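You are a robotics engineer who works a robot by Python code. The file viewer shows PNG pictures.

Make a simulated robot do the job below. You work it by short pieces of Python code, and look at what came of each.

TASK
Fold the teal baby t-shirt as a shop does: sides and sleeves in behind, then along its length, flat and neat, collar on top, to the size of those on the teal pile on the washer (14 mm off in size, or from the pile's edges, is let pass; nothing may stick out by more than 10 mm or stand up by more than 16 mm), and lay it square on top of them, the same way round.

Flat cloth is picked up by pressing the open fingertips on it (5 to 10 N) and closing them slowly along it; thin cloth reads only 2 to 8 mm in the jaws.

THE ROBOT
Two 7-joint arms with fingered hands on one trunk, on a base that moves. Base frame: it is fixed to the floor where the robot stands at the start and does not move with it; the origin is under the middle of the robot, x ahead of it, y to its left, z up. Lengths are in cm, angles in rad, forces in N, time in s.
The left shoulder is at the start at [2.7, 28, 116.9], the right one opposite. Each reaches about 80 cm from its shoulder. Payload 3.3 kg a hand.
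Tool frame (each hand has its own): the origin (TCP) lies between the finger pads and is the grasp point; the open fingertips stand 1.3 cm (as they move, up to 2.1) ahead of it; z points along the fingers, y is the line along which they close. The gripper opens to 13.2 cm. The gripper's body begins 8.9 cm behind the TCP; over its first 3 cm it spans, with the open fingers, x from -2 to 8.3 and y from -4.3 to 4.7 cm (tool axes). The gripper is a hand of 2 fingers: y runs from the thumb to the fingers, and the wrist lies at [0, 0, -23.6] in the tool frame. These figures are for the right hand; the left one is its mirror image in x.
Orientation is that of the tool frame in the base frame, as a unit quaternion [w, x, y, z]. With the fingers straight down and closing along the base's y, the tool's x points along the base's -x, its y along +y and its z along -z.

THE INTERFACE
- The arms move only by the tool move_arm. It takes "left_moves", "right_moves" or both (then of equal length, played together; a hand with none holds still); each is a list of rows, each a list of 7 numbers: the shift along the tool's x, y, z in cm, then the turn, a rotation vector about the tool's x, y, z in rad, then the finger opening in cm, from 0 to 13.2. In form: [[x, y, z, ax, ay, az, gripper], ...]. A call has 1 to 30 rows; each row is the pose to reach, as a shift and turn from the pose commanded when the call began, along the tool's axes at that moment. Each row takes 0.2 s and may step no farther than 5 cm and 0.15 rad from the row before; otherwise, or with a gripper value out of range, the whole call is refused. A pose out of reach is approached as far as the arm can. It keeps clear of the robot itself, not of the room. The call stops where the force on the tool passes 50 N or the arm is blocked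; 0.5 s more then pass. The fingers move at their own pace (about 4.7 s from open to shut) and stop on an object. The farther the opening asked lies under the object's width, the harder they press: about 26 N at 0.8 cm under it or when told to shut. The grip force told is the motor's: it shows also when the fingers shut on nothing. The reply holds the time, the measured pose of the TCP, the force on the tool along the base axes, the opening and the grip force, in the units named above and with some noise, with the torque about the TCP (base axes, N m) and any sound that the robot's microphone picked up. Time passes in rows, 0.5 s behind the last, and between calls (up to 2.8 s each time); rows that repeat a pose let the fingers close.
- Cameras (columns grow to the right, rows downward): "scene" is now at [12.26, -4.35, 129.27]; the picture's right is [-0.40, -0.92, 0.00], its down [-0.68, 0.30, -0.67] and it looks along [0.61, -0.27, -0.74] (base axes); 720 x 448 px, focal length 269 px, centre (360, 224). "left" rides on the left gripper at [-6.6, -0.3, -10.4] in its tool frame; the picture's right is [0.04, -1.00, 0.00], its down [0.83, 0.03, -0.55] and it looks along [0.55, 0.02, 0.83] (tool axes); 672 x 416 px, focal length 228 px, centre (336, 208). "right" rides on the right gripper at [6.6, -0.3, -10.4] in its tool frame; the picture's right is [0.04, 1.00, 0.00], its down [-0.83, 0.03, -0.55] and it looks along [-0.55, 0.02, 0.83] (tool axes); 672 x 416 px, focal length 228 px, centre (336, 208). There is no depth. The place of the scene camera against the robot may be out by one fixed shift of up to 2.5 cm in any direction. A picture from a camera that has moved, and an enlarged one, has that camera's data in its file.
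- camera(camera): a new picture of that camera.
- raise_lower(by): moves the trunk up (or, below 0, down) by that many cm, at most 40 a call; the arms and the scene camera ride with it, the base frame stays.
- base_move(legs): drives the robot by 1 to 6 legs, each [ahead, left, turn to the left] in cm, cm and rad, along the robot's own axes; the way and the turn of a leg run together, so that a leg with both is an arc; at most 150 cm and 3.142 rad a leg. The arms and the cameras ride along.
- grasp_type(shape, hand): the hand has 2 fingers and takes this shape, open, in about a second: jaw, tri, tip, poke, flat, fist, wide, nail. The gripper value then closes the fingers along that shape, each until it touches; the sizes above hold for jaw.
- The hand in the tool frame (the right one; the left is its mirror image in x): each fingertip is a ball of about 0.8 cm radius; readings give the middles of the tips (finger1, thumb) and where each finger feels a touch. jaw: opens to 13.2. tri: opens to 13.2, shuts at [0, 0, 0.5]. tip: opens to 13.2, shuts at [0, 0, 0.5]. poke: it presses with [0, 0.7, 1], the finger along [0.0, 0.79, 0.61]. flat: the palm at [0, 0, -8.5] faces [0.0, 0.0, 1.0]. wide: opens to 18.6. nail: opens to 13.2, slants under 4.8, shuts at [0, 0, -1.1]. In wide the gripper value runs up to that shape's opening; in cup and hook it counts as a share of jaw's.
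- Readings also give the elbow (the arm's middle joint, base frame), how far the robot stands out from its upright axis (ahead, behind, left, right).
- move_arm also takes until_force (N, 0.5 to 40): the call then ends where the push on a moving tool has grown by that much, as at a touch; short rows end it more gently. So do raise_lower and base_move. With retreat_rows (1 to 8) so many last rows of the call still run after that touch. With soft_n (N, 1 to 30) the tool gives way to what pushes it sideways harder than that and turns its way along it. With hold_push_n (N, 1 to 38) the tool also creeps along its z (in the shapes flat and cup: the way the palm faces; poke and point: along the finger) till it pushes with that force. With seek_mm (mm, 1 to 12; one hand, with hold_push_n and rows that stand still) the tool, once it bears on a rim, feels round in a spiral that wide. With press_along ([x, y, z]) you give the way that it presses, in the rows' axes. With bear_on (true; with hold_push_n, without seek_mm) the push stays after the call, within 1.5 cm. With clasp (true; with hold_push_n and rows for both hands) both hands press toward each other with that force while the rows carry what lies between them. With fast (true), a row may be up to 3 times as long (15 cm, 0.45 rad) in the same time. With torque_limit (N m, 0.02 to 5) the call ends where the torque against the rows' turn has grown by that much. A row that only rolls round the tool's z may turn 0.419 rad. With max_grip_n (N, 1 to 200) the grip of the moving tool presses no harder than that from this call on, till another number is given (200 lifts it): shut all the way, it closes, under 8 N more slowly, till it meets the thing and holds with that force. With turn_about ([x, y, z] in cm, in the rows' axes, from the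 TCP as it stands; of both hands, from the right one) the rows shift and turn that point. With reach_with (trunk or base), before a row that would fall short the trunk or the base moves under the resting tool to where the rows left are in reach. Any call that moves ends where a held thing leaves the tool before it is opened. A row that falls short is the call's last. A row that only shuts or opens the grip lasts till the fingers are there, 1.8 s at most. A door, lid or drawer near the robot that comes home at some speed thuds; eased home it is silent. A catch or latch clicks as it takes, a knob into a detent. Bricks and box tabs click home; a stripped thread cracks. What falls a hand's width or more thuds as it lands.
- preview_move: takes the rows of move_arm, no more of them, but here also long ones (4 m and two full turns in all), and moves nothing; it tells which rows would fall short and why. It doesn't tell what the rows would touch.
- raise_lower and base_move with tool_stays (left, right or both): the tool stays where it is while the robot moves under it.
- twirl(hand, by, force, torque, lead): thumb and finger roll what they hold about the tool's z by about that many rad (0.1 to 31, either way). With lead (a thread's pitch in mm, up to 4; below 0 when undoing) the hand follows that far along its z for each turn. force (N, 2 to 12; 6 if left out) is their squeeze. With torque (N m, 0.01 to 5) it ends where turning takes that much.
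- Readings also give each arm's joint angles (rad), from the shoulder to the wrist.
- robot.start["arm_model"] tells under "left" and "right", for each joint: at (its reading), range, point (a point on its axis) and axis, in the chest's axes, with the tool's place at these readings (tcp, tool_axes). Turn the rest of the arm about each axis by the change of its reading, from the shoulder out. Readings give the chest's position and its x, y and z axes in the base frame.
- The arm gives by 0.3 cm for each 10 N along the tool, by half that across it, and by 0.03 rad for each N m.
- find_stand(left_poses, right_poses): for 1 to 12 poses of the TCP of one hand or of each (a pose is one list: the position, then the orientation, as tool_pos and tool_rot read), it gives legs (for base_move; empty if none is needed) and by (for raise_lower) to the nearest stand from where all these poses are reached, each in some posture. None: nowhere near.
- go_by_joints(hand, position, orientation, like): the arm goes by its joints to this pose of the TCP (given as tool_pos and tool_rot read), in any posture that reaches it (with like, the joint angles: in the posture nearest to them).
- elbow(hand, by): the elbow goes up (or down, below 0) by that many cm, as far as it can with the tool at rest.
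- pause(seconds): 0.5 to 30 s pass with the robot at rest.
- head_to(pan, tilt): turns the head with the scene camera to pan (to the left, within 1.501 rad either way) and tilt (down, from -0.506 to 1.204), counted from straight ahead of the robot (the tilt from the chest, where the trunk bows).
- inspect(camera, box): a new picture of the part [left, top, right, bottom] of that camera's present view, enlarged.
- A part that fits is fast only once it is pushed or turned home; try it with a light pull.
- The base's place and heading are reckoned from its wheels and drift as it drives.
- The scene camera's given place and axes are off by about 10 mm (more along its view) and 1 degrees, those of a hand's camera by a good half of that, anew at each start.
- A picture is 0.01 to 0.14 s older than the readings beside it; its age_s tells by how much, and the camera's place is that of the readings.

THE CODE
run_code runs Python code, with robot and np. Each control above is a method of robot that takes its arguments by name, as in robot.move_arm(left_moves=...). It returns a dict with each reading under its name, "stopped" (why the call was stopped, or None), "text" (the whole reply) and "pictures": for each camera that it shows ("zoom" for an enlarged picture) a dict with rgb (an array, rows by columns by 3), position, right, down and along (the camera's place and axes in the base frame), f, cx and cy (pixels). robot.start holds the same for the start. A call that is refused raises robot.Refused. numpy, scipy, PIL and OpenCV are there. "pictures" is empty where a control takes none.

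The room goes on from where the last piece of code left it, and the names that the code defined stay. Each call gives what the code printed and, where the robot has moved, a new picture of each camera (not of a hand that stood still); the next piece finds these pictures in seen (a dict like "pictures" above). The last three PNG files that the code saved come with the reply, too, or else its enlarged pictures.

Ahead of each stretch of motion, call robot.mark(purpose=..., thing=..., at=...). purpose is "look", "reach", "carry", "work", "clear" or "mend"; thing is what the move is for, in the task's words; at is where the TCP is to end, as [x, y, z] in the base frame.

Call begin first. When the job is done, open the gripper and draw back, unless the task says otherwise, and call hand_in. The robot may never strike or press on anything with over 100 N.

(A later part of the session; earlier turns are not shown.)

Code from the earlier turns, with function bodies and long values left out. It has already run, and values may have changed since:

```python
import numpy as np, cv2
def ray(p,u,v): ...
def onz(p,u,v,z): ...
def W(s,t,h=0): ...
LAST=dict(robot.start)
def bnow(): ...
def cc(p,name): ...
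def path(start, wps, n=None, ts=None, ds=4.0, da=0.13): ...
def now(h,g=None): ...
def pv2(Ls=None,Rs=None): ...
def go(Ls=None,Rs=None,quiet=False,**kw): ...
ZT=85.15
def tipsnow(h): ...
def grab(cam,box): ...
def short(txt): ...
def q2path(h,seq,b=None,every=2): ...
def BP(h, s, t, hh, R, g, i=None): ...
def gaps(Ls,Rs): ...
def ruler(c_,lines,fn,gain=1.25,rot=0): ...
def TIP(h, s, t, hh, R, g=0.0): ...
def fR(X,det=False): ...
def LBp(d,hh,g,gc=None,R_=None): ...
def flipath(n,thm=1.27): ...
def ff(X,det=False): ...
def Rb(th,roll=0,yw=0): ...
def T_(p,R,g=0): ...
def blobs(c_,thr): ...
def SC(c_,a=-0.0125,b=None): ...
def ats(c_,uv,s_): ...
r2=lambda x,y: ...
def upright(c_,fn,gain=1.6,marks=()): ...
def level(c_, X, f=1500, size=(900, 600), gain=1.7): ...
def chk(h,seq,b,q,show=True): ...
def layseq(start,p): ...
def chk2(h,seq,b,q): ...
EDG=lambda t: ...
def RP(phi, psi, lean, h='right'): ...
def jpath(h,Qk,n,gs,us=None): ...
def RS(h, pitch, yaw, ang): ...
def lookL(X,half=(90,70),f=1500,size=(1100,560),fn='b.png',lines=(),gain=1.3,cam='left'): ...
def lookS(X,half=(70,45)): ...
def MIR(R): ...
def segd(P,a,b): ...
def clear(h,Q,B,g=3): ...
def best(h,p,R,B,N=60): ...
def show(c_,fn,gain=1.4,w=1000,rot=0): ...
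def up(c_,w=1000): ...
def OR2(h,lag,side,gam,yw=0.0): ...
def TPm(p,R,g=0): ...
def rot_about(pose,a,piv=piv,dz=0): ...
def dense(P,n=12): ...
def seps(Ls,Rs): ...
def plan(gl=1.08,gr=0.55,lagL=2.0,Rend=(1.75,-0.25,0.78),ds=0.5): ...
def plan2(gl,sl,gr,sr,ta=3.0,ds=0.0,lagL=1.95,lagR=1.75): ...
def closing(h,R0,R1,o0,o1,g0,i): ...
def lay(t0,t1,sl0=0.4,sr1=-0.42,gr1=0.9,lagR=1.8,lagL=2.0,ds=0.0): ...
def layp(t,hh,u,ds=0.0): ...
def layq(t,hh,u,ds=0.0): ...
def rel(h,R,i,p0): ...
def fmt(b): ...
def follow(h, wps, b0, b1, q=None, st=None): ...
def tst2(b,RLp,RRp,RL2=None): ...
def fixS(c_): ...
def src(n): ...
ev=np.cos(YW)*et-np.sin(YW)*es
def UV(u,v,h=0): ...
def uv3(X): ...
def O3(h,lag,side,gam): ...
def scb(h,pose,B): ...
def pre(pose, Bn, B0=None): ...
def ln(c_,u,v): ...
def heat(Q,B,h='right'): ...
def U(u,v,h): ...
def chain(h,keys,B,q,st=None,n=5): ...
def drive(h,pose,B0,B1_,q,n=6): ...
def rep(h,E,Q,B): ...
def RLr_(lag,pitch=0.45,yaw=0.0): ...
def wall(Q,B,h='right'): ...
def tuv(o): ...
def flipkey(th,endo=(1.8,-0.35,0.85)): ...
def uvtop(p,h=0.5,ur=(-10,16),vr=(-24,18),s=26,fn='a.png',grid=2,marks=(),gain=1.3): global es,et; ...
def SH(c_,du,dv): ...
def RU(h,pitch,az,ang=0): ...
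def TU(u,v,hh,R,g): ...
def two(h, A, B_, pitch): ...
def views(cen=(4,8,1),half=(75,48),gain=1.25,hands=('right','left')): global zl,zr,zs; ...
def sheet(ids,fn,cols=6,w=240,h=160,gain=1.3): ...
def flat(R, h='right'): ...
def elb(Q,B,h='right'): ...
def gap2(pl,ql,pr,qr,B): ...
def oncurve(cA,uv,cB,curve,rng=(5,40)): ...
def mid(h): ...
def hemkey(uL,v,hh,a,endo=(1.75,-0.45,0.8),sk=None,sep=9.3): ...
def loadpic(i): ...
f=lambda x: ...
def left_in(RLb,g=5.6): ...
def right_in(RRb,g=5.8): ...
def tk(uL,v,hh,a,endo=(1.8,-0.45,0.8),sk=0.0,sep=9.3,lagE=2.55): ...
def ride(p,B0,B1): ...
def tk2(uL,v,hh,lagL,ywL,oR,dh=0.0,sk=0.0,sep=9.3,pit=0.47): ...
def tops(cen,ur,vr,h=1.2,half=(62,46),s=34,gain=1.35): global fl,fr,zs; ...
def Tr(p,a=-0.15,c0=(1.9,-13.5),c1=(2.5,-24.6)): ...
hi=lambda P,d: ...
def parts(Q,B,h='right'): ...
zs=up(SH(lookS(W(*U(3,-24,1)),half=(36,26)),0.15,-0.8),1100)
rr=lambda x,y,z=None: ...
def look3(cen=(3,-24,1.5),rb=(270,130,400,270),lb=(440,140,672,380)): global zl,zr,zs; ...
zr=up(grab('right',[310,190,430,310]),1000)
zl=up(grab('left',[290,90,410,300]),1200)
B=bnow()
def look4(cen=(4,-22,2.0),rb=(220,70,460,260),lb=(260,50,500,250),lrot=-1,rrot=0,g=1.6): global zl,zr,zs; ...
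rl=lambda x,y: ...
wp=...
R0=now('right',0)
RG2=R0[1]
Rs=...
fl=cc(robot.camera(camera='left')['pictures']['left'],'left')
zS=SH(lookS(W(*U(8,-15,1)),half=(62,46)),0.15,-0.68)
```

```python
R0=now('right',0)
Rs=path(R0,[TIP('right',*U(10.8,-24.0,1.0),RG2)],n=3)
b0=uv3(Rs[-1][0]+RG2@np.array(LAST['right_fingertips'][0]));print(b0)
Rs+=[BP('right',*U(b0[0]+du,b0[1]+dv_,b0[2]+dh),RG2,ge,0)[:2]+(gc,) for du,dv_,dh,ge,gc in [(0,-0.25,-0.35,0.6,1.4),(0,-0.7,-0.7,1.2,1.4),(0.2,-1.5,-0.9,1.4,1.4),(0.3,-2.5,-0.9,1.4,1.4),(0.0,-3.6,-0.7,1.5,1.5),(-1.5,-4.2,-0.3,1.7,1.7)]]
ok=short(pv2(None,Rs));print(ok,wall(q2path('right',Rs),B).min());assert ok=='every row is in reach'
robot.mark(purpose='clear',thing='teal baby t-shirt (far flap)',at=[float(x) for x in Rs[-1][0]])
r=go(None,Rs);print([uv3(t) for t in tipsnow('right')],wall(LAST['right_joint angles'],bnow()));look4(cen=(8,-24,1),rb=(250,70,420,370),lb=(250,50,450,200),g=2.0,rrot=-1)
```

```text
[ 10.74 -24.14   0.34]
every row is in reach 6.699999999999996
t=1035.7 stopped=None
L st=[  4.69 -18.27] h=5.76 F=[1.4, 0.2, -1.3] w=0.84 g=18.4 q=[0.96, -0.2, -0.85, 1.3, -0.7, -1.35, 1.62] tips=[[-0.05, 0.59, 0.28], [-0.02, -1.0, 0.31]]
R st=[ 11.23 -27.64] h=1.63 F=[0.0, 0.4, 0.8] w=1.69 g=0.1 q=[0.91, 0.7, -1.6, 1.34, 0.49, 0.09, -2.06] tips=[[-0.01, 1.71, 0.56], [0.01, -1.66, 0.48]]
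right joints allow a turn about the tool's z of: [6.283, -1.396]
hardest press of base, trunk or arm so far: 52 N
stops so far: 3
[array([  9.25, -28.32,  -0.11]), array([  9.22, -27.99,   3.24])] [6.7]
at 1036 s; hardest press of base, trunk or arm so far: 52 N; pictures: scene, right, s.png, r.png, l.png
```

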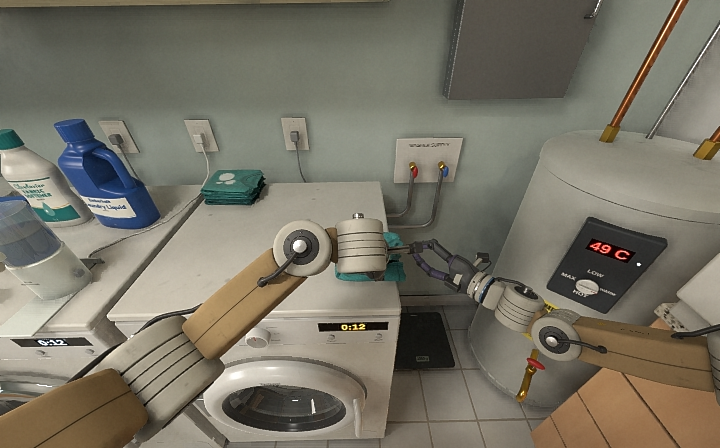

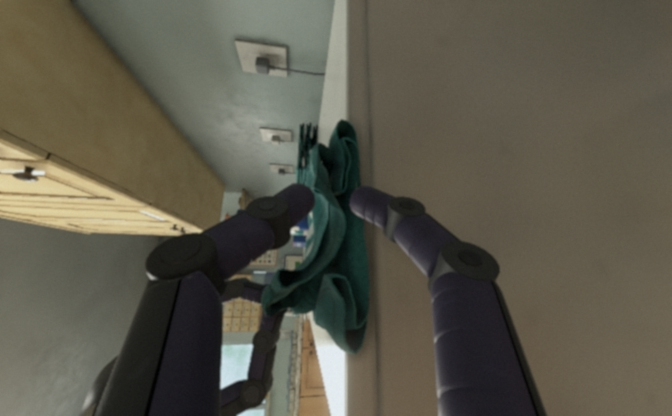

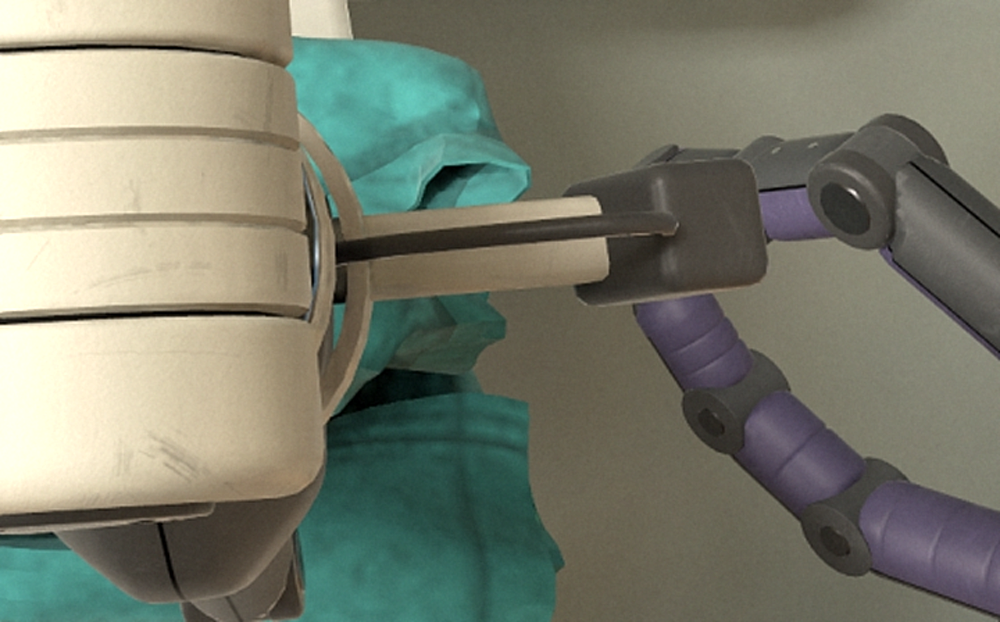

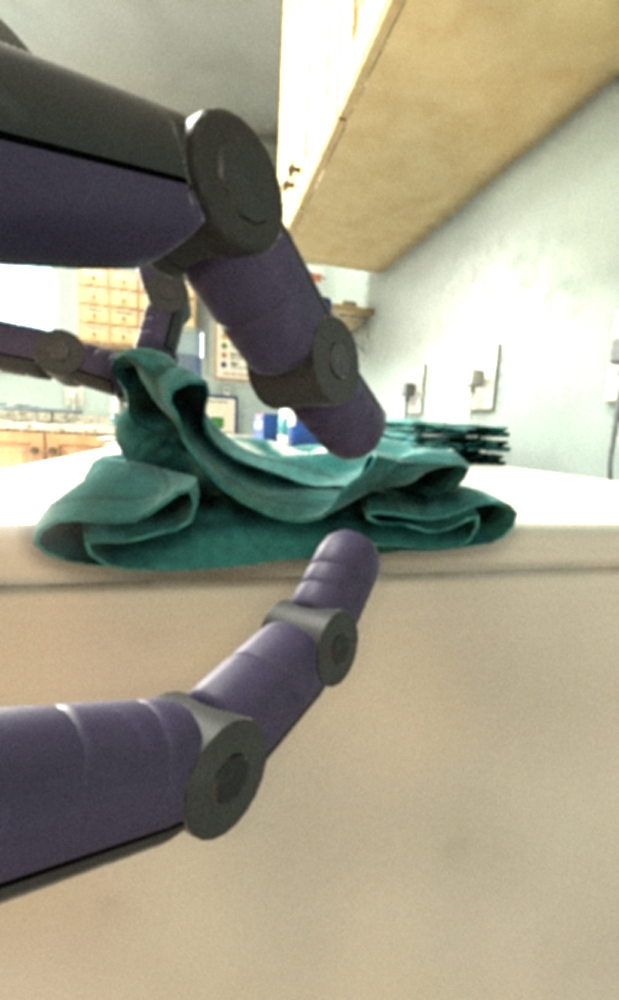

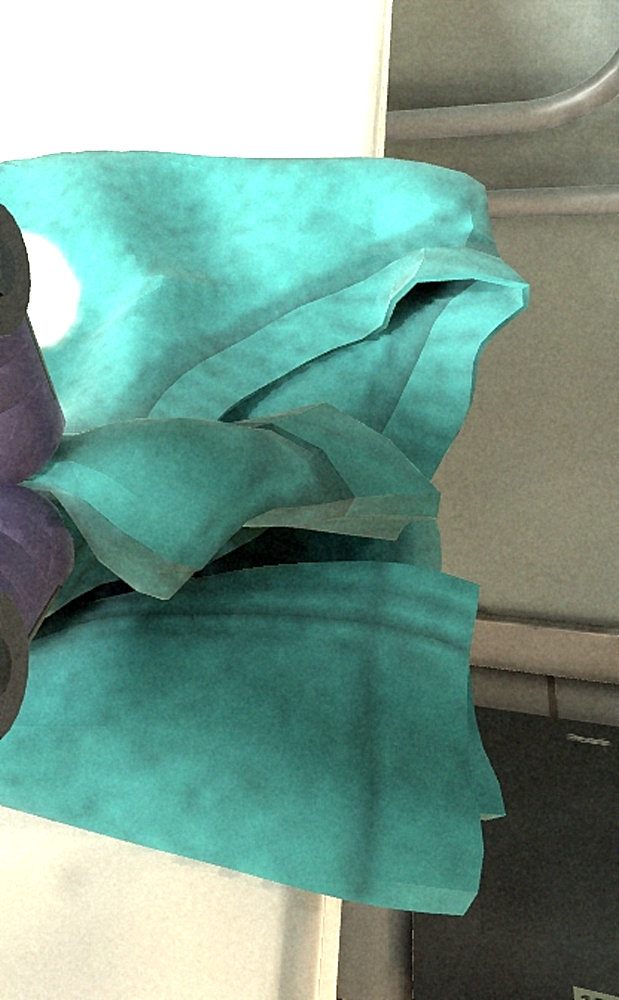

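```python
print('near flap corner',tuv([(zs,528,404),rl(478,583),rr(197,479)]))
print('near nose',tuv([rl(466,914),rr(36,535)]),'inner fold',tuv([rl(505,815),(zs,563,563),rr(87,545)]))
print('far nose',[(v_,uv3(o+((W(*U(0,v_,0))-o)@ev)/(d@ev)*d).round(2).tolist()) for o,d in [ray(zr,*rr(515,514)[1:])] for v_ in (-23.7,-24.1)],'far flap',[(uv3(o+((W(*U(0,v_,0))-o)@ev)/(d@ev)*d).round(2).tolist()) for o,d in [ray(zr,*rr(364,503)[1:])] for v_ in (-24.0,-24.4)])
print('far neck',tuv([(zs,530,170),rl(528,287)]),'near neck',tuv([(zs,505,330),rl(439,505)]))
for p in [(190,522),(150,538),(110,541)]:
    o,d=ray(zr,*rr(*p)[1:]);print(uv3(o+((W(*U(0,-24.7,0))-o)@ev)/(d@ev)*d))
for p in [(150,570),(220,567)]:
    o,d=ray(zr,*rr(*p)[1:]);print('body',uv3(o+((W(*U(0,-24.3,0))-o)@ev)/(d@ev)*d))
```

```text
near flap corner (array([  5.26, -24.66,   1.48]), array([0.11, 0.03, 0.09]))
near nose (array([  0.98, -24.7 ,  -0.16]), array([0.02, 0.02])) inner fold (array([  2.5 , -25.18,  -0.28]), array([0.05, 0.09, 0.13]))
far nose [(-23.7, [17.24, -23.7, 0.44]), (-24.1, [16.95, -24.1, 0.5])] far flap [[10.91, -24.0, 0.81], [10.78, -24.4, 0.87]]
far neck (array([ 10.37, -25.24,   2.95]), array([0.07, 0.07])) near neck (array([  5.02, -24.01,   3.57]), array([0.02, 0.02]))
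[  5.13 -24.7    0.23]
[  3.99 -24.7   -0.26]
[  2.89 -24.7   -0.35]
body [  3.95 -24.3   -1.37]
body [  6.06 -24.3   -1.31]
at 1036 s; hardest press of base, trunk or arm so far: 52 N; pictures: none, as the robot has not moved
```

```python
RG3=O3('right',0.2,-0.15,0.7);R0=now('right')
Rs=path(R0,[BP('right',*U(6.0,-27.2,-0.7),RG3,1.7,0),BP('right',*U(4.9,-25.6,-0.8),RG3,1.7,0)],n=5,ts=[3,5])
wp=[(4.8,-24.9,-0.8,1.7,1.7),(4.75,-24.4,-0.85,1.7,1.7),(4.75,-24.3,-0.75,1.35,1.25),(4.75,-24.3,-0.5,0.95,0),(4.75,-24.35,-0.2,0.55,0),(4.75,-24.4,0.0,0.3,0),(4.75,-24.4,0.1,0.2,0),(4.75,-24.4,0.1,0.2,0)]
Rs+=[BP('right',*U(u_,v_,h_),RG3,ge,0)[:2]+(gc,) for u_,v_,h_,ge,gc in wp]
ok=short(pv2(None,Rs));gp=gaps([now('left',0)]*len(Rs),Rs)[0];print(ok,gp.min(),wall(q2path('right',Rs),B).min());assert ok=='every row is in reach' and gp.min()>0.8 and wall(q2path('right',Rs),B).min()>3
robot.mark(purpose='mend',thing='teal baby t-shirt (pinch the corner of the near flap)',at=[float(x) for x in Rs[-1][0]])
r=go(None,Rs,max_grip_n=18);print([uv3(t) for t in tipsnow('right')],wall(LAST['right_joint angles'],bnow()));look4(cen=(6,-24,1),rb=(270,110,420,310),lb=(280,50,450,200),g=2.0,rrot=-1)
```

```text
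every row is in reach 3.9 6.199999999999989
t=1038.5 stopped=None
L st=[  4.7  -18.27] h=5.76 F=[1.3, 0.3, -1.4] w=0.84 g=17.8 q=[0.96, -0.2, -0.85, 1.29, -0.7, -1.35, 1.62] tips=[[-0.05, 0.59, 0.28], [-0.02, -1.0, 0.31]]
R st=[  6.41 -24.09] h=0.95 F=[-0.4, 0.4, 0.3] w=0.93 g=18.4 q=[0.9, 0.69, -1.68, 1.39, 0.53, 0.18, -2.25] tips=[[-0.05, 0.57, 0.2], [-0.02, -1.04, 0.3]]
right joints allow a turn about the tool's z of: [6.283, -1.222]
hardest press of base, trunk or arm so far: 52 N
stops so far: 3
[array([  4.52, -24.47,   0.37]), array([  4.36, -24.09,   1.93])] [6.9]
at 1039 s; hardest press of base, trunk or arm so far: 52 N; pictures: scene, right, s.png, r.png, l.png
```

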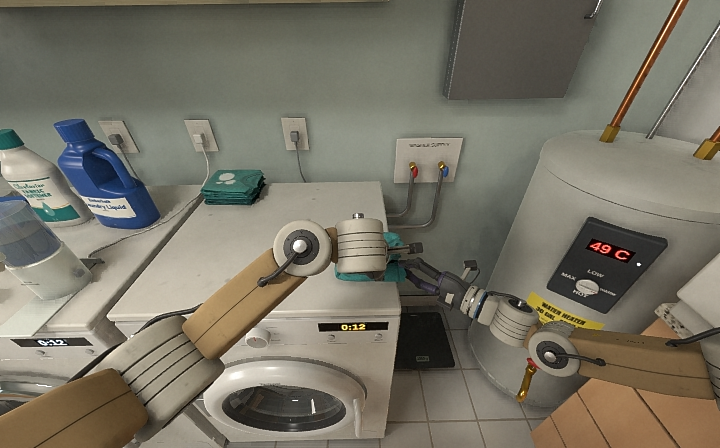

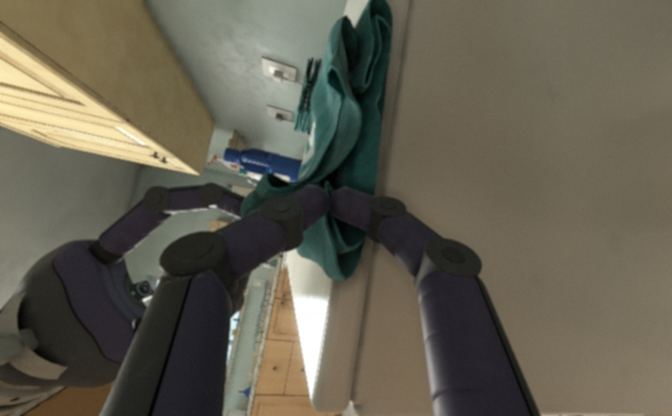

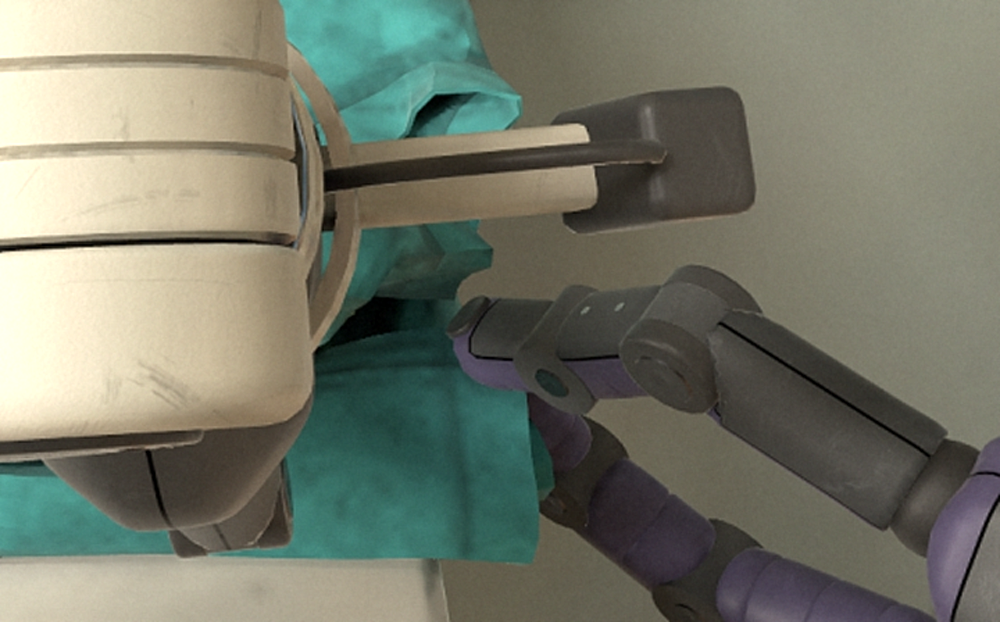

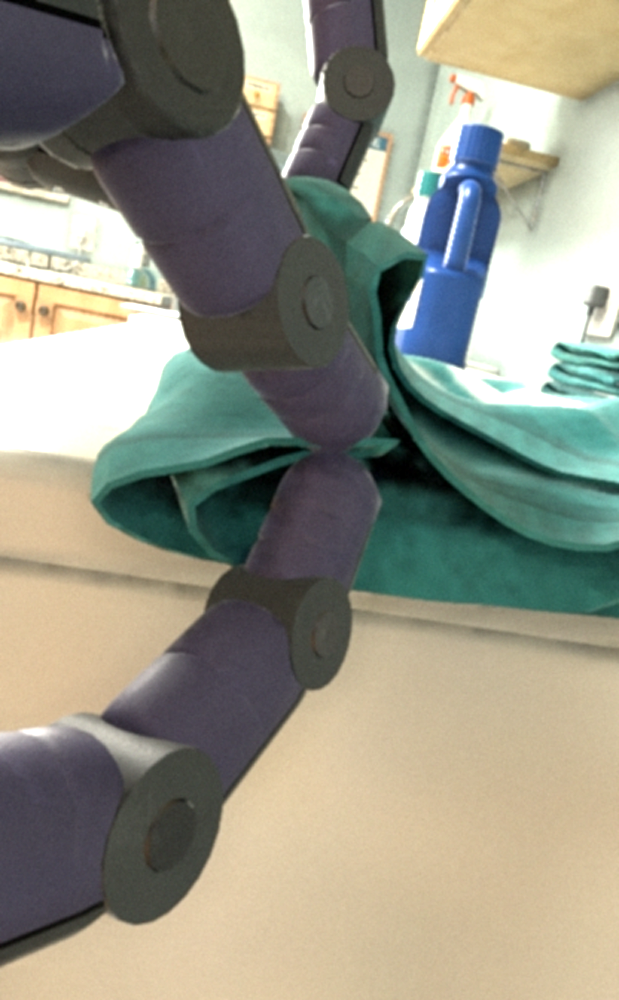

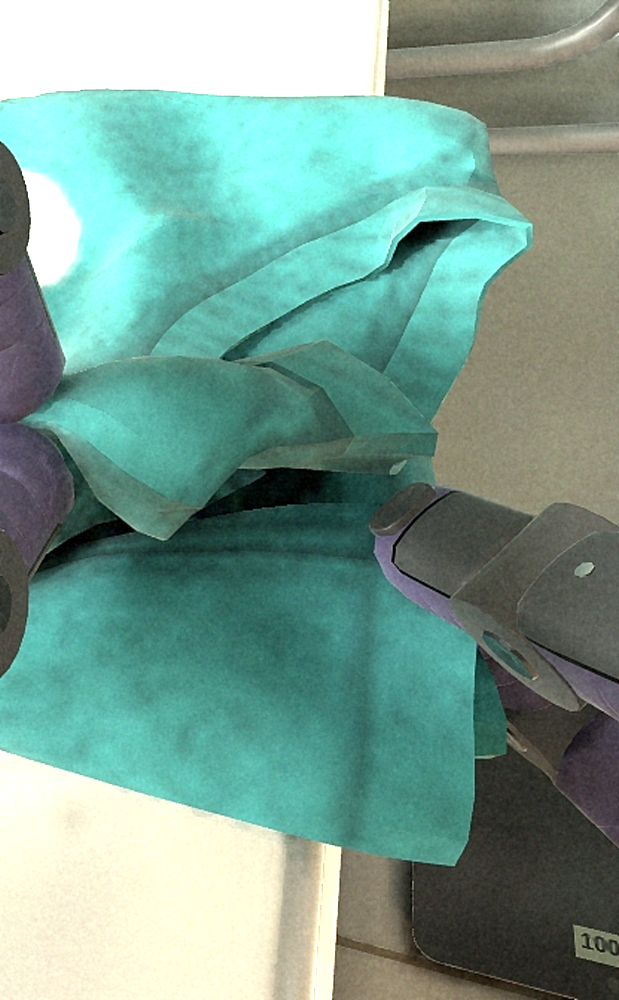

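```python
R0=now('right',0);L0=now('left',0);RG3=R0[1]
Rs=path(R0,[TIP('right',*U(5.6,-24.25,1.3),RG3),TIP('right',*U(8.1,-23.95,1.25),RG3)],n=8)
Ls=path(L0,[TIP('left',*U(4.9,-19.2,5.5),L0[1])],n=8)
ok=short(pv2(Ls,Rs));gp=gaps(Ls,Rs)[0];print(ok,gp.min());assert ok=='every row is in reach' and gp.min()>0.8
robot.mark(purpose='mend',thing='teal baby t-shirt (draw the near flap further in)',at=[float(x) for x in Rs[-1][0]])
r=go(Ls,Rs);print(mid('right'),mid('left'));look4(cen=(7,-22,1),rb=(250,20,430,380),lb=(250,50,480,340),g=1.8,rrot=-1)
```

```text
every row is in reach 4.5
t=1040.6 stopped=None
L st=[  6.47 -18.59] h=5.86 F=[1.4, 0.6, -1.4] w=0.84 g=17.6 q=[1.02, -0.22, -0.87, 1.18, -0.65, -1.28, 1.59] tips=[[-0.05, 0.59, 0.28], [-0.02, -1.0, 0.31]]
R st=[ 10.04 -23.45] h=1.09 F=[-0.7, 0.3, 0.4] w=0.93 g=17.8 q=[0.94, 0.6, -1.64, 1.2, 0.48, 0.26, -2.18] tips=[[-0.05, 0.57, 0.2], [-0.02, -1.04, 0.3]]
left joints allow a turn about the tool's z of: [3.665, -0.524]
right joints allow a turn about the tool's z of: [6.283, -1.396]
hardest press of base, trunk or arm so far: 52 N
stops so far: 3
[  8.11 -23.96   1.29] [  4.92 -19.18   5.52]
at 1041 s; hardest press of base, trunk or arm so far: 52 N; pictures: scene, right, left, s.png, r.png, l.png
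```

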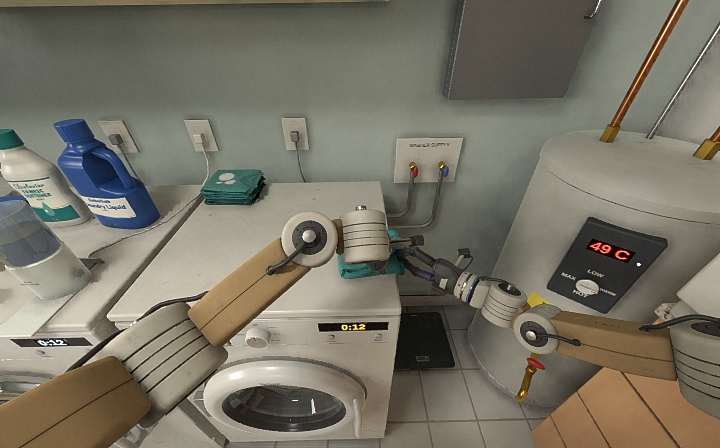

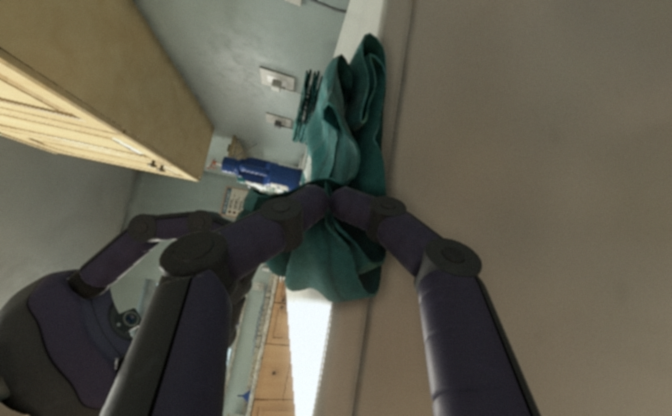

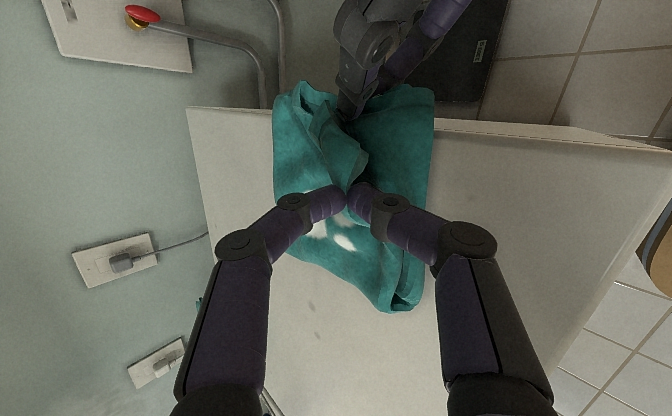

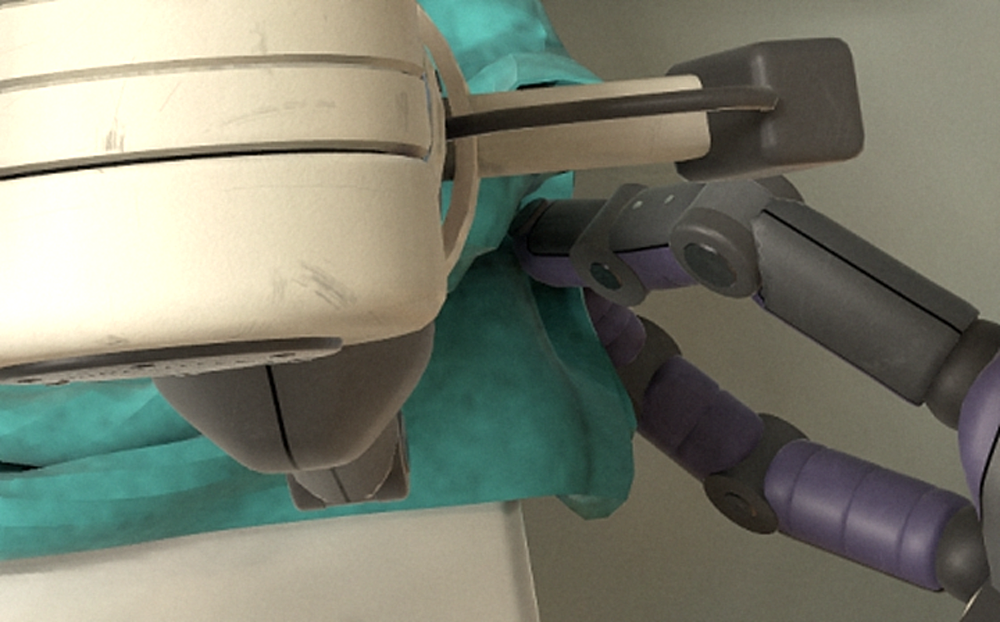

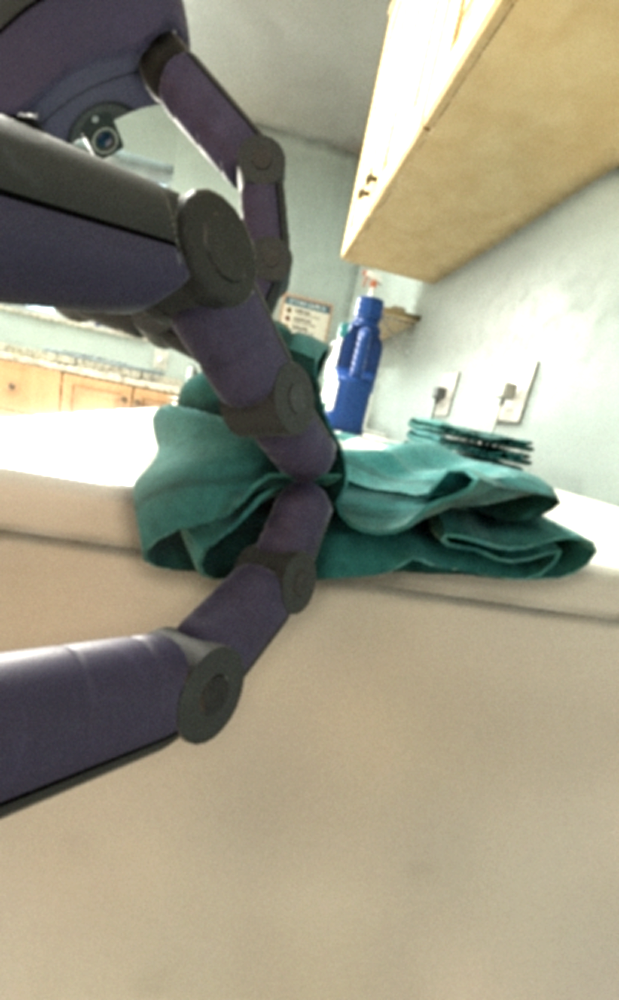

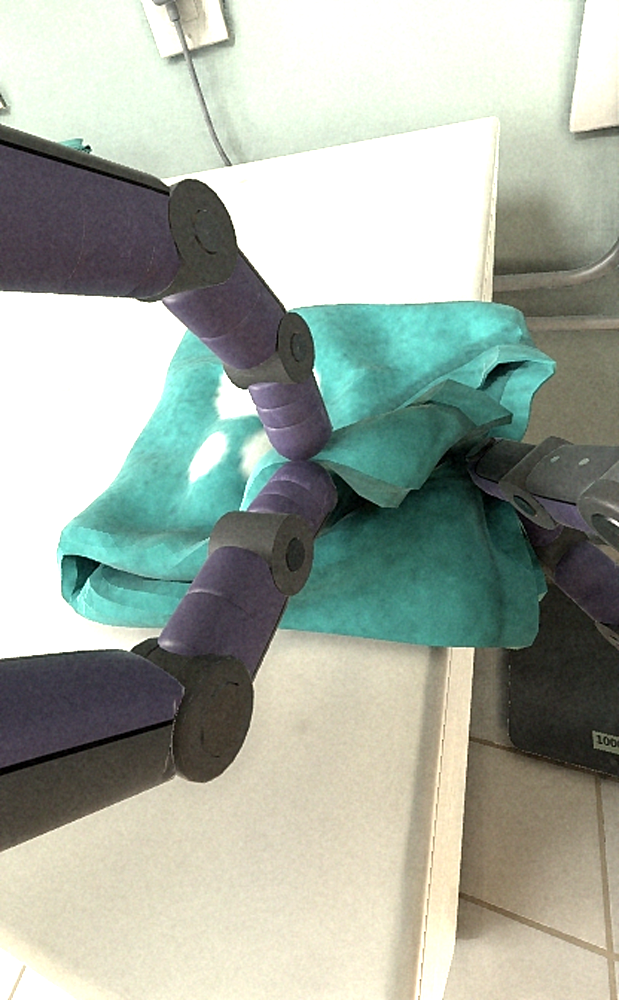

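```python
def atv(c,p,v_): o,d=ray(c,*p);return uv3(o+((W(*U(0,v_,0))-o)@ev)/(d@ev)*d).round(2)
print('far nose',[atv(zr,rr(594,549)[1:],v_).tolist() for v_ in (-23.6,-24.0)],'far shoulder',atv(zr,rr(557,498)[1:],-23.8),'far flap',atv(zr,rr(438,538)[1:],-24.1))
print('far neck',tuv([rl(555,365),rr(470,473)]))
print('near edge',[uv3(onz(zl,*rl(*p)[1:],ZT+h_)).round(2).tolist() for p,h_ in [((450,647),0.4),((370,638),0.4),((290,629),0.4),((150,625),0.4),((100,622),0.4)]],[uv3(onz(zs,*p,ZT+0.4)).round(2).tolist() for p in [(520,500),(410,510),(250,532),(100,550),(5,559)]])
L0=now('left',0)
Ls=path(L0,[TIP('left',*U(4.9,-20.3,4.6),L0[1]),TIP('left',*U(4.1,-21.1,3.4),L0[1]),TIP('left',*U(3.3,-21.3,2.9),L0[1])],n=8)
gp=gaps(Ls,[now('right',0)]*8)[0];print(short(pv2(Ls,None)),gp)
```

```text
far nose [[18.35, -23.6, 0.72], [17.95, -24.0, 0.8]] far shoulder [ 16.23 -23.8    2.2 ] far flap [ 12.54 -24.1    0.29]
far neck (array([ 12.27, -25.34,   2.6 ]), array([0.06, 0.06]))
near edge [[2.97, -22.95, 0.4], [2.7, -20.76, 0.4], [2.4, -18.33, 0.4], [1.43, -13.54, 0.4], [1.08, -11.57, 0.4]] [[2.71, -22.67, 0.4], [2.47, -20.56, 0.4], [1.95, -17.51, 0.4], [1.52, -14.68, 0.4], [1.31, -12.9, 0.4]]
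every row is in reach [4.2 3.8 3.4 3.1 2.9 2.8 2.8 2.9]
at 1041 s; hardest press of base, trunk or arm so far: 52 N; pictures: scene
```

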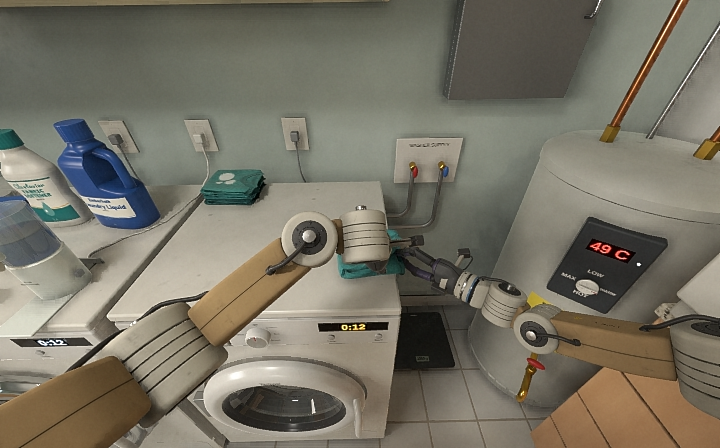

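```python
Ls=path(L0,[TIP('left',*U(5.0,-20.2,4.7),L0[1]),TIP('left',*U(4.3,-21.0,3.5),L0[1]),TIP('left',*U(3.5,-21.3,2.9),L0[1])],n=8)
robot.mark(purpose='mend',thing='teal baby t-shirt (lay the near shoulder back)',at=[float(x) for x in Ls[-1][0]])
r=go(Ls,None);print(mid('right'),mid('left'));look4(cen=(7,-22,1),rb=(250,20,430,380),lb=(230,50,480,370),g=1.8,rrot=-1)
```

```text
t=1042.7 stopped=None
L st=[  5.23 -20.83] h=3.21 F=[1.8, 0.2, -1.4] w=0.84 g=17.9 q=[1.0, -0.24, -1.0, 1.15, -0.54, -1.24, 1.61] tips=[[-0.05, 0.59, 0.28], [-0.02, -1.0, 0.31]]
R st=[ 10.03 -23.45] h=1.08 F=[-0.8, 0.3, 0.4] w=0.93 g=18.1 q=[0.94, 0.6, -1.64, 1.2, 0.48, 0.26, -2.18] tips=[[-0.05, 0.57, 0.2], [-0.02, -1.04, 0.3]]
left joints allow a turn about the tool's z of: [2.443, -0.175]
hardest press of base, trunk or arm so far: 52 N
stops so far: 3
[  8.1  -23.96   1.28] [  3.49 -21.31   2.87]
at 1044 s; hardest press of base, trunk or arm so far: 52 N; pictures: scene, left, s.png, r.png, l.png
```

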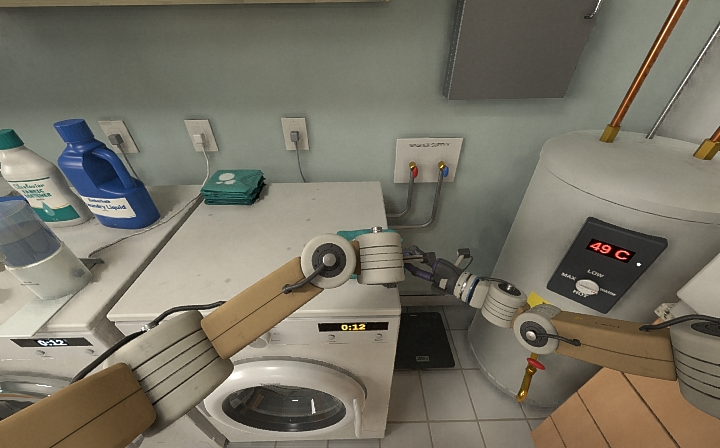

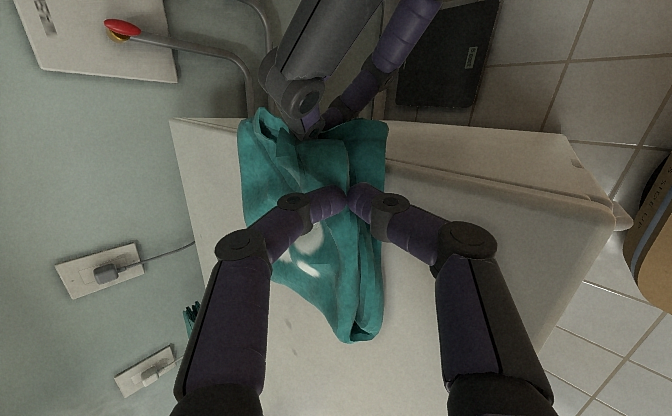

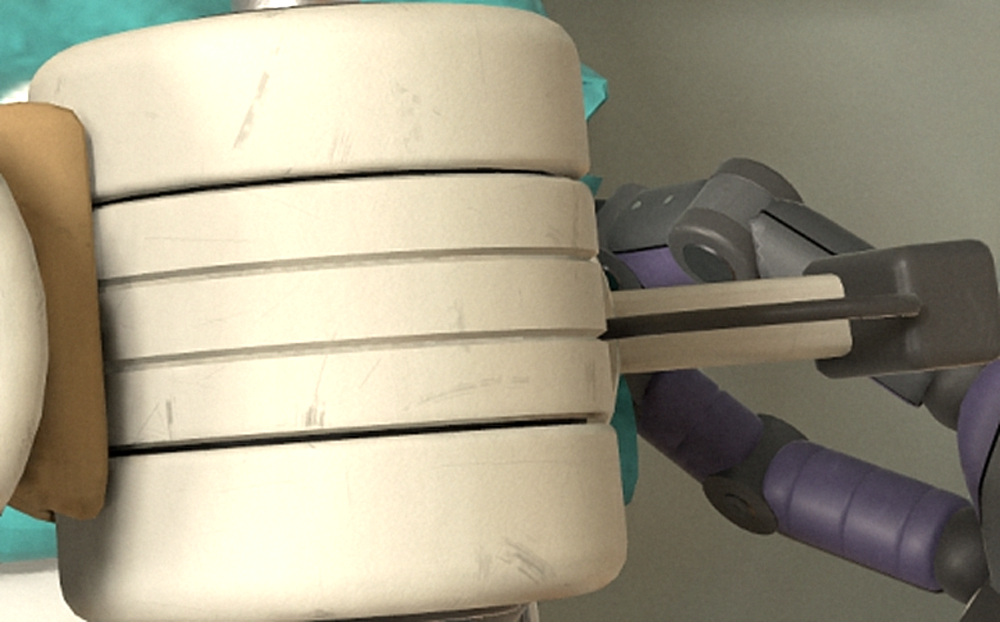

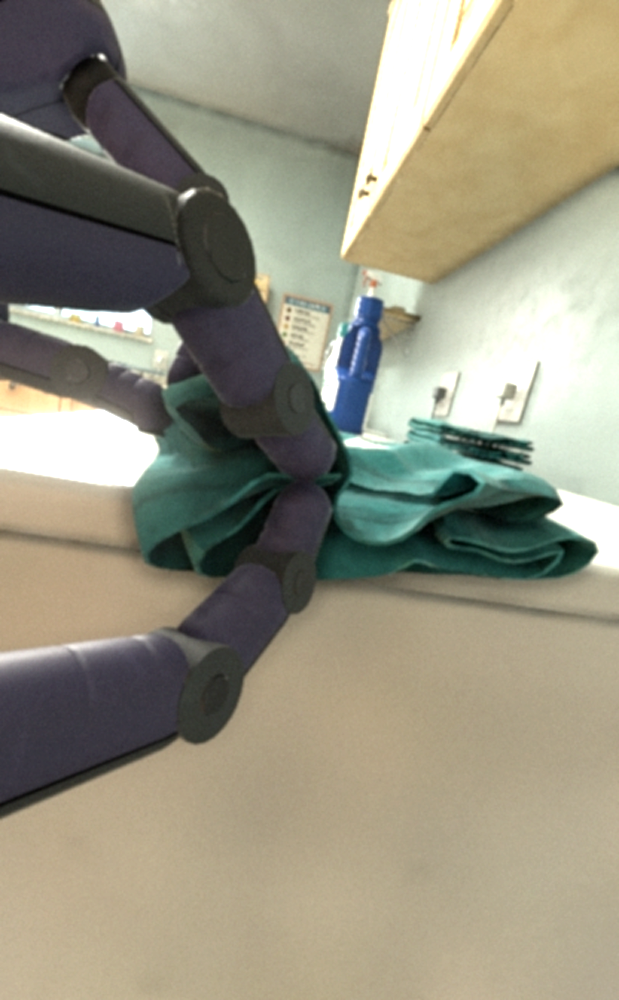

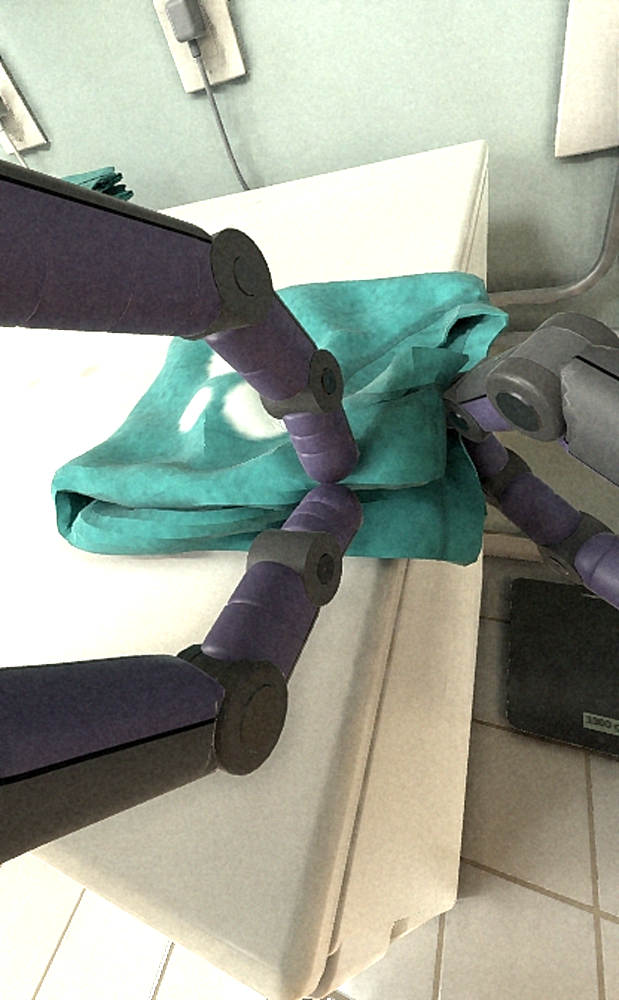

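```python
R0=now('right',0);L0=now('left',0)
Ls=path(L0,[TIP('left',*U(3.3,-21.4,2.55),L0[1])],n=2)
Rs=path(R0,[TIP('right',*U(8.3,-23.9,0.9),RG3)],n=2)
b0=uv3(Rs[-1][0]+RG3@np.array(LAST['right_fingertips'][0]));print(b0)
Rs+=[BP('right',*U(b0[0]+du,b0[1]+dv_,b0[2]+dh),RG3,ge,0)[:2]+(gc,) for du,dv_,dh,ge,gc in [(0.1,-0.3,-0.35,0.7,1.5),(0.25,-0.8,-0.7,1.3,1.5),(0.4,-1.6,-0.9,1.5,1.5),(0.6,-2.6,-0.7,1.6,1.6),(1.4,-3.5,0.0,2.0,2.0),(2.6,-3.7,0.5,2.4,2.4)]]
ok=short(pv2(Ls+[Ls[-1]]*6,Rs));print(ok,wall(q2path('right',Rs),B).min());assert ok=='every row is in reach'
robot.mark(purpose='clear',thing='teal baby t-shirt (near flap)',at=[float(x) for x in Rs[-1][0]])
r=go(Ls,Rs);print([uv3(t) for t in tipsnow('right')],wall(LAST['right_joint angles'],bnow()));look4(cen=(10,-24,1),rb=(250,90,420,400),lb=(220,60,450,260),g=1.9,rrot=-1)
```

```text
[  8.38 -24.09   0.12]
every row is in reach 8.099999999999994
t=1047.7 stopped=None
L st=[  5.06 -20.98] h=2.96 F=[1.4, 0.7, -1.2] w=0.84 g=18.0 q=[1.0, -0.24, -1.01, 1.15, -0.54, -1.24, 1.62] tips=[[-0.05, 0.59, 0.28], [-0.02, -1.0, 0.31]]
R st=[ 12.74 -26.74] h=2.55 F=[-0.5, 0.4, 0.3] w=2.22 g=0.2 q=[0.98, 0.63, -1.61, 1.11, 0.44, 0.37, -2.12] tips=[[-0.05, 1.87, 0.6], [0.0, -2.09, 0.49]]
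left joints allow a turn about the tool's z of: [2.443, -0.175]
right joints allow a turn about the tool's z of: [6.283, -1.396]
hardest press of base, trunk or arm so far: 52 N
stops so far: 3
[array([ 11.05, -27.61,   0.69]), array([ 10.42, -26.94,   4.55])] [8.5]
at 1048 s; hardest press of base, trunk or arm so far: 52 N; pictures: scene, right, s.png, r.png, l.png
```

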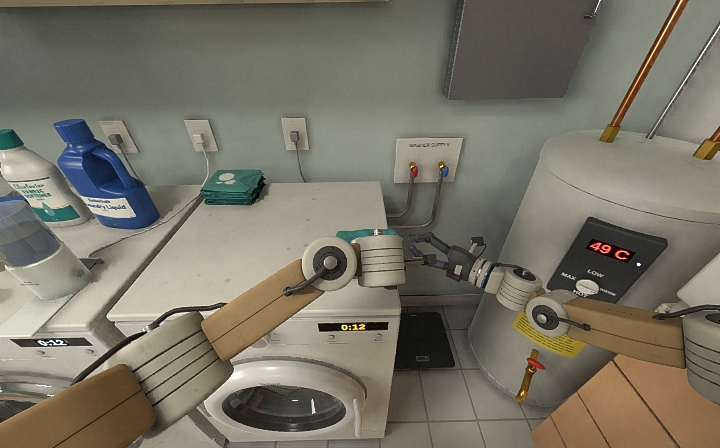

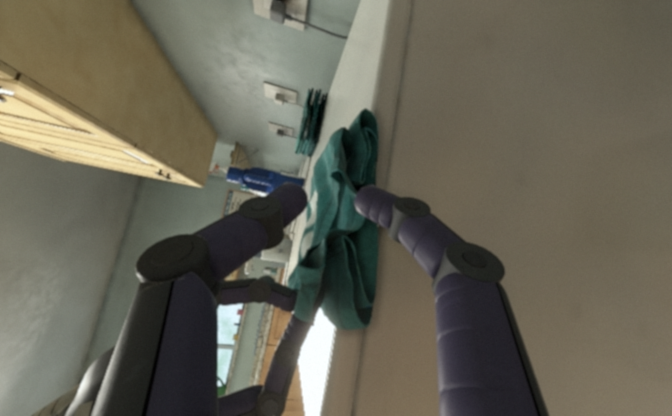

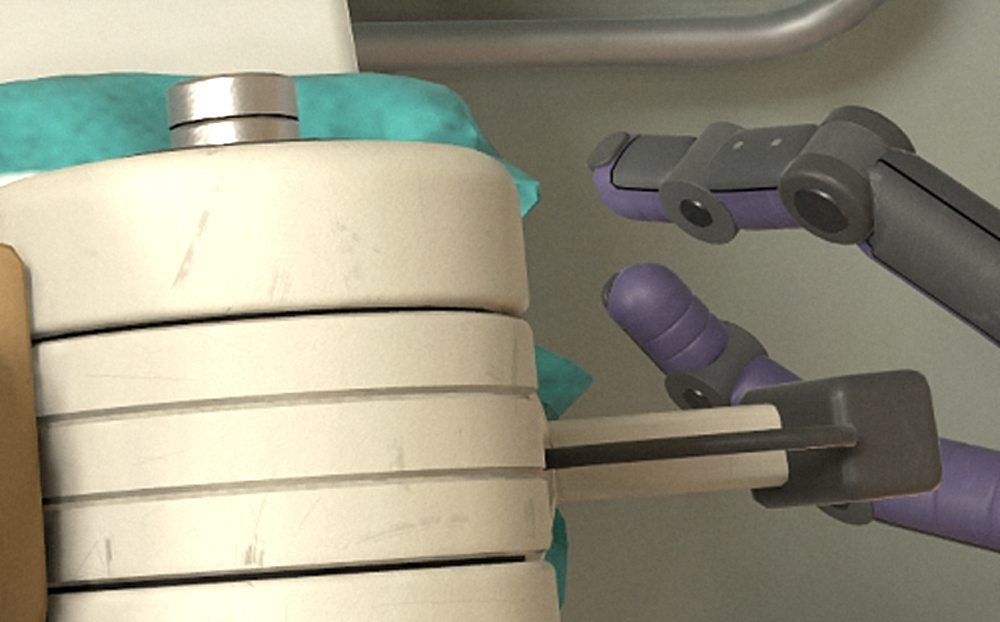

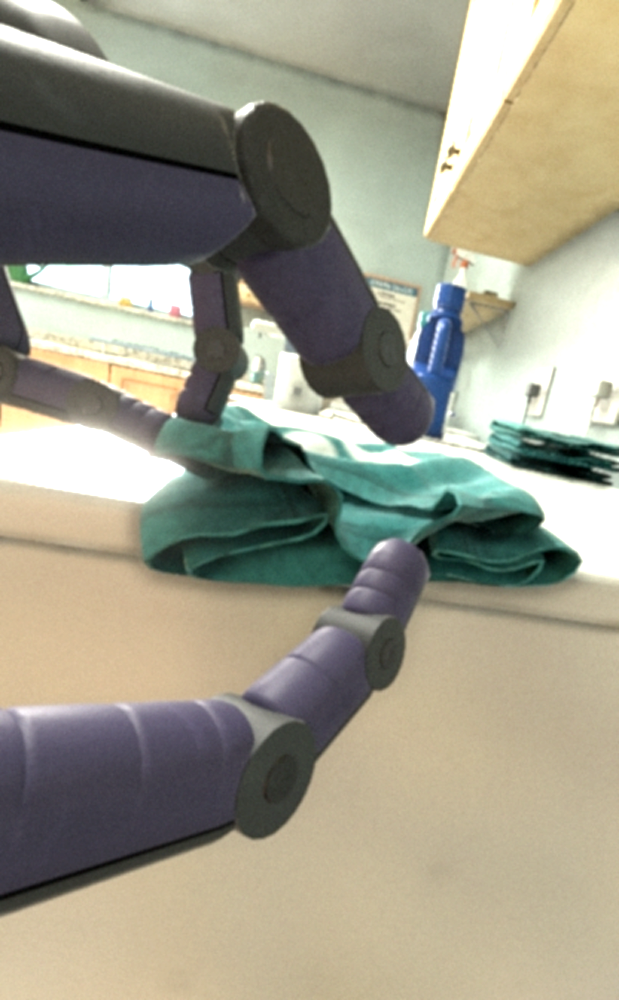

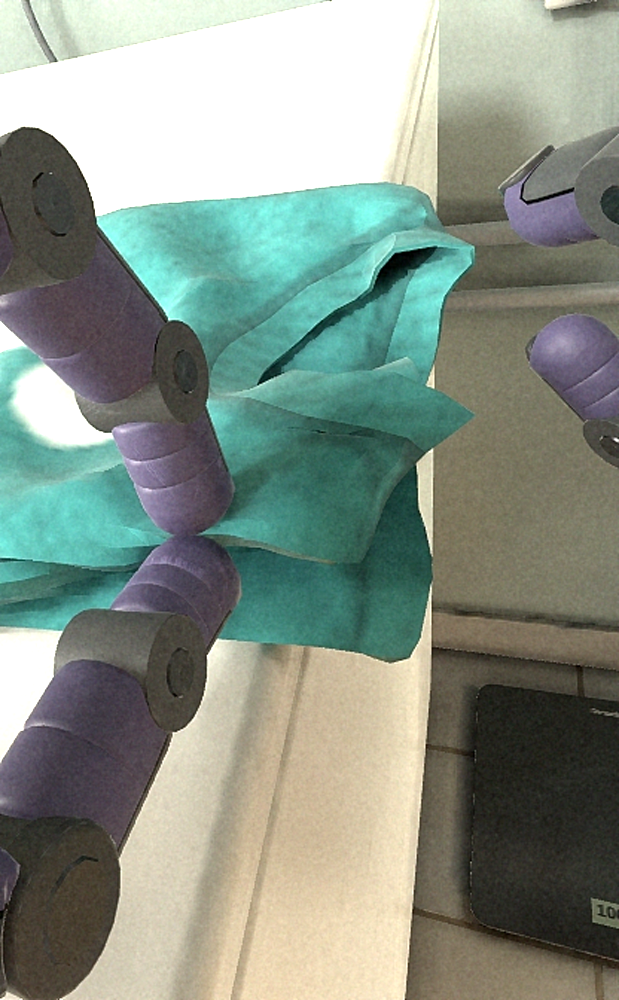

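```python
print('far neck',tuv([(zs,539,186),rl(474,250)]),'near neck',tuv([(zs,593,379),rl(474,414),rr(262,478)]))
z2=up(grab('right',[300,100,400,260]),1100);ruler(z2,[],'r.png',2.2,rot=-1)
print('near nose',tuv([rl(400,660),rr(148,567)]),'near shoulder',tuv([rl(362,561),rr(157,450)]))
print('far nose',[atv(zr,rr(579,563)[1:],v_).tolist() for v_ in (-23.6,-24.0)],'far shoulder',[atv(zr,rr(543,516)[1:],v_).tolist() for v_ in (-23.5,-24)])
print('far shoulder',tuv([rl(425,192),rr(543,516)]), 'near flap',atv(zr,rr(328,517)[1:],-24.4))
print('near edge',[uv3(onz(zl,*rl(*p)[1:],ZT+h_)).round(2).tolist() for p,h_ in [((300,645),0.4),((220,639),0.4),((50,629),0.4)]])
```

```text
far neck (array([ 12.81, -25.52,   2.37]), array([0.07, 0.07])) near neck (array([  7.04, -25.89,   2.17]), array([0.04, 0.14, 0.17]))
near nose (array([  3.81, -24.87,  -1.55]), array([0.1, 0.1])) near shoulder (array([  3.51, -24.36,   2.06]), array([0.07, 0.07]))
far nose [[18.37, -23.6, 0.54], [18.12, -24.0, 0.65]] far shoulder [[16.56, -23.5, 2.02], [16.31, -24.0, 2.1]]
far shoulder (array([ 16.27, -24.17,   2.21]), array([0.09, 0.09])) near flap [  8.97 -24.4    0.85]
near edge [[2.77, -23.23, 0.4], [2.64, -21.7, 0.4], [2.26, -18.01, 0.4]]
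at 1048 s; hardest press of base, trunk or arm so far: 52 N; pictures: r.png
```

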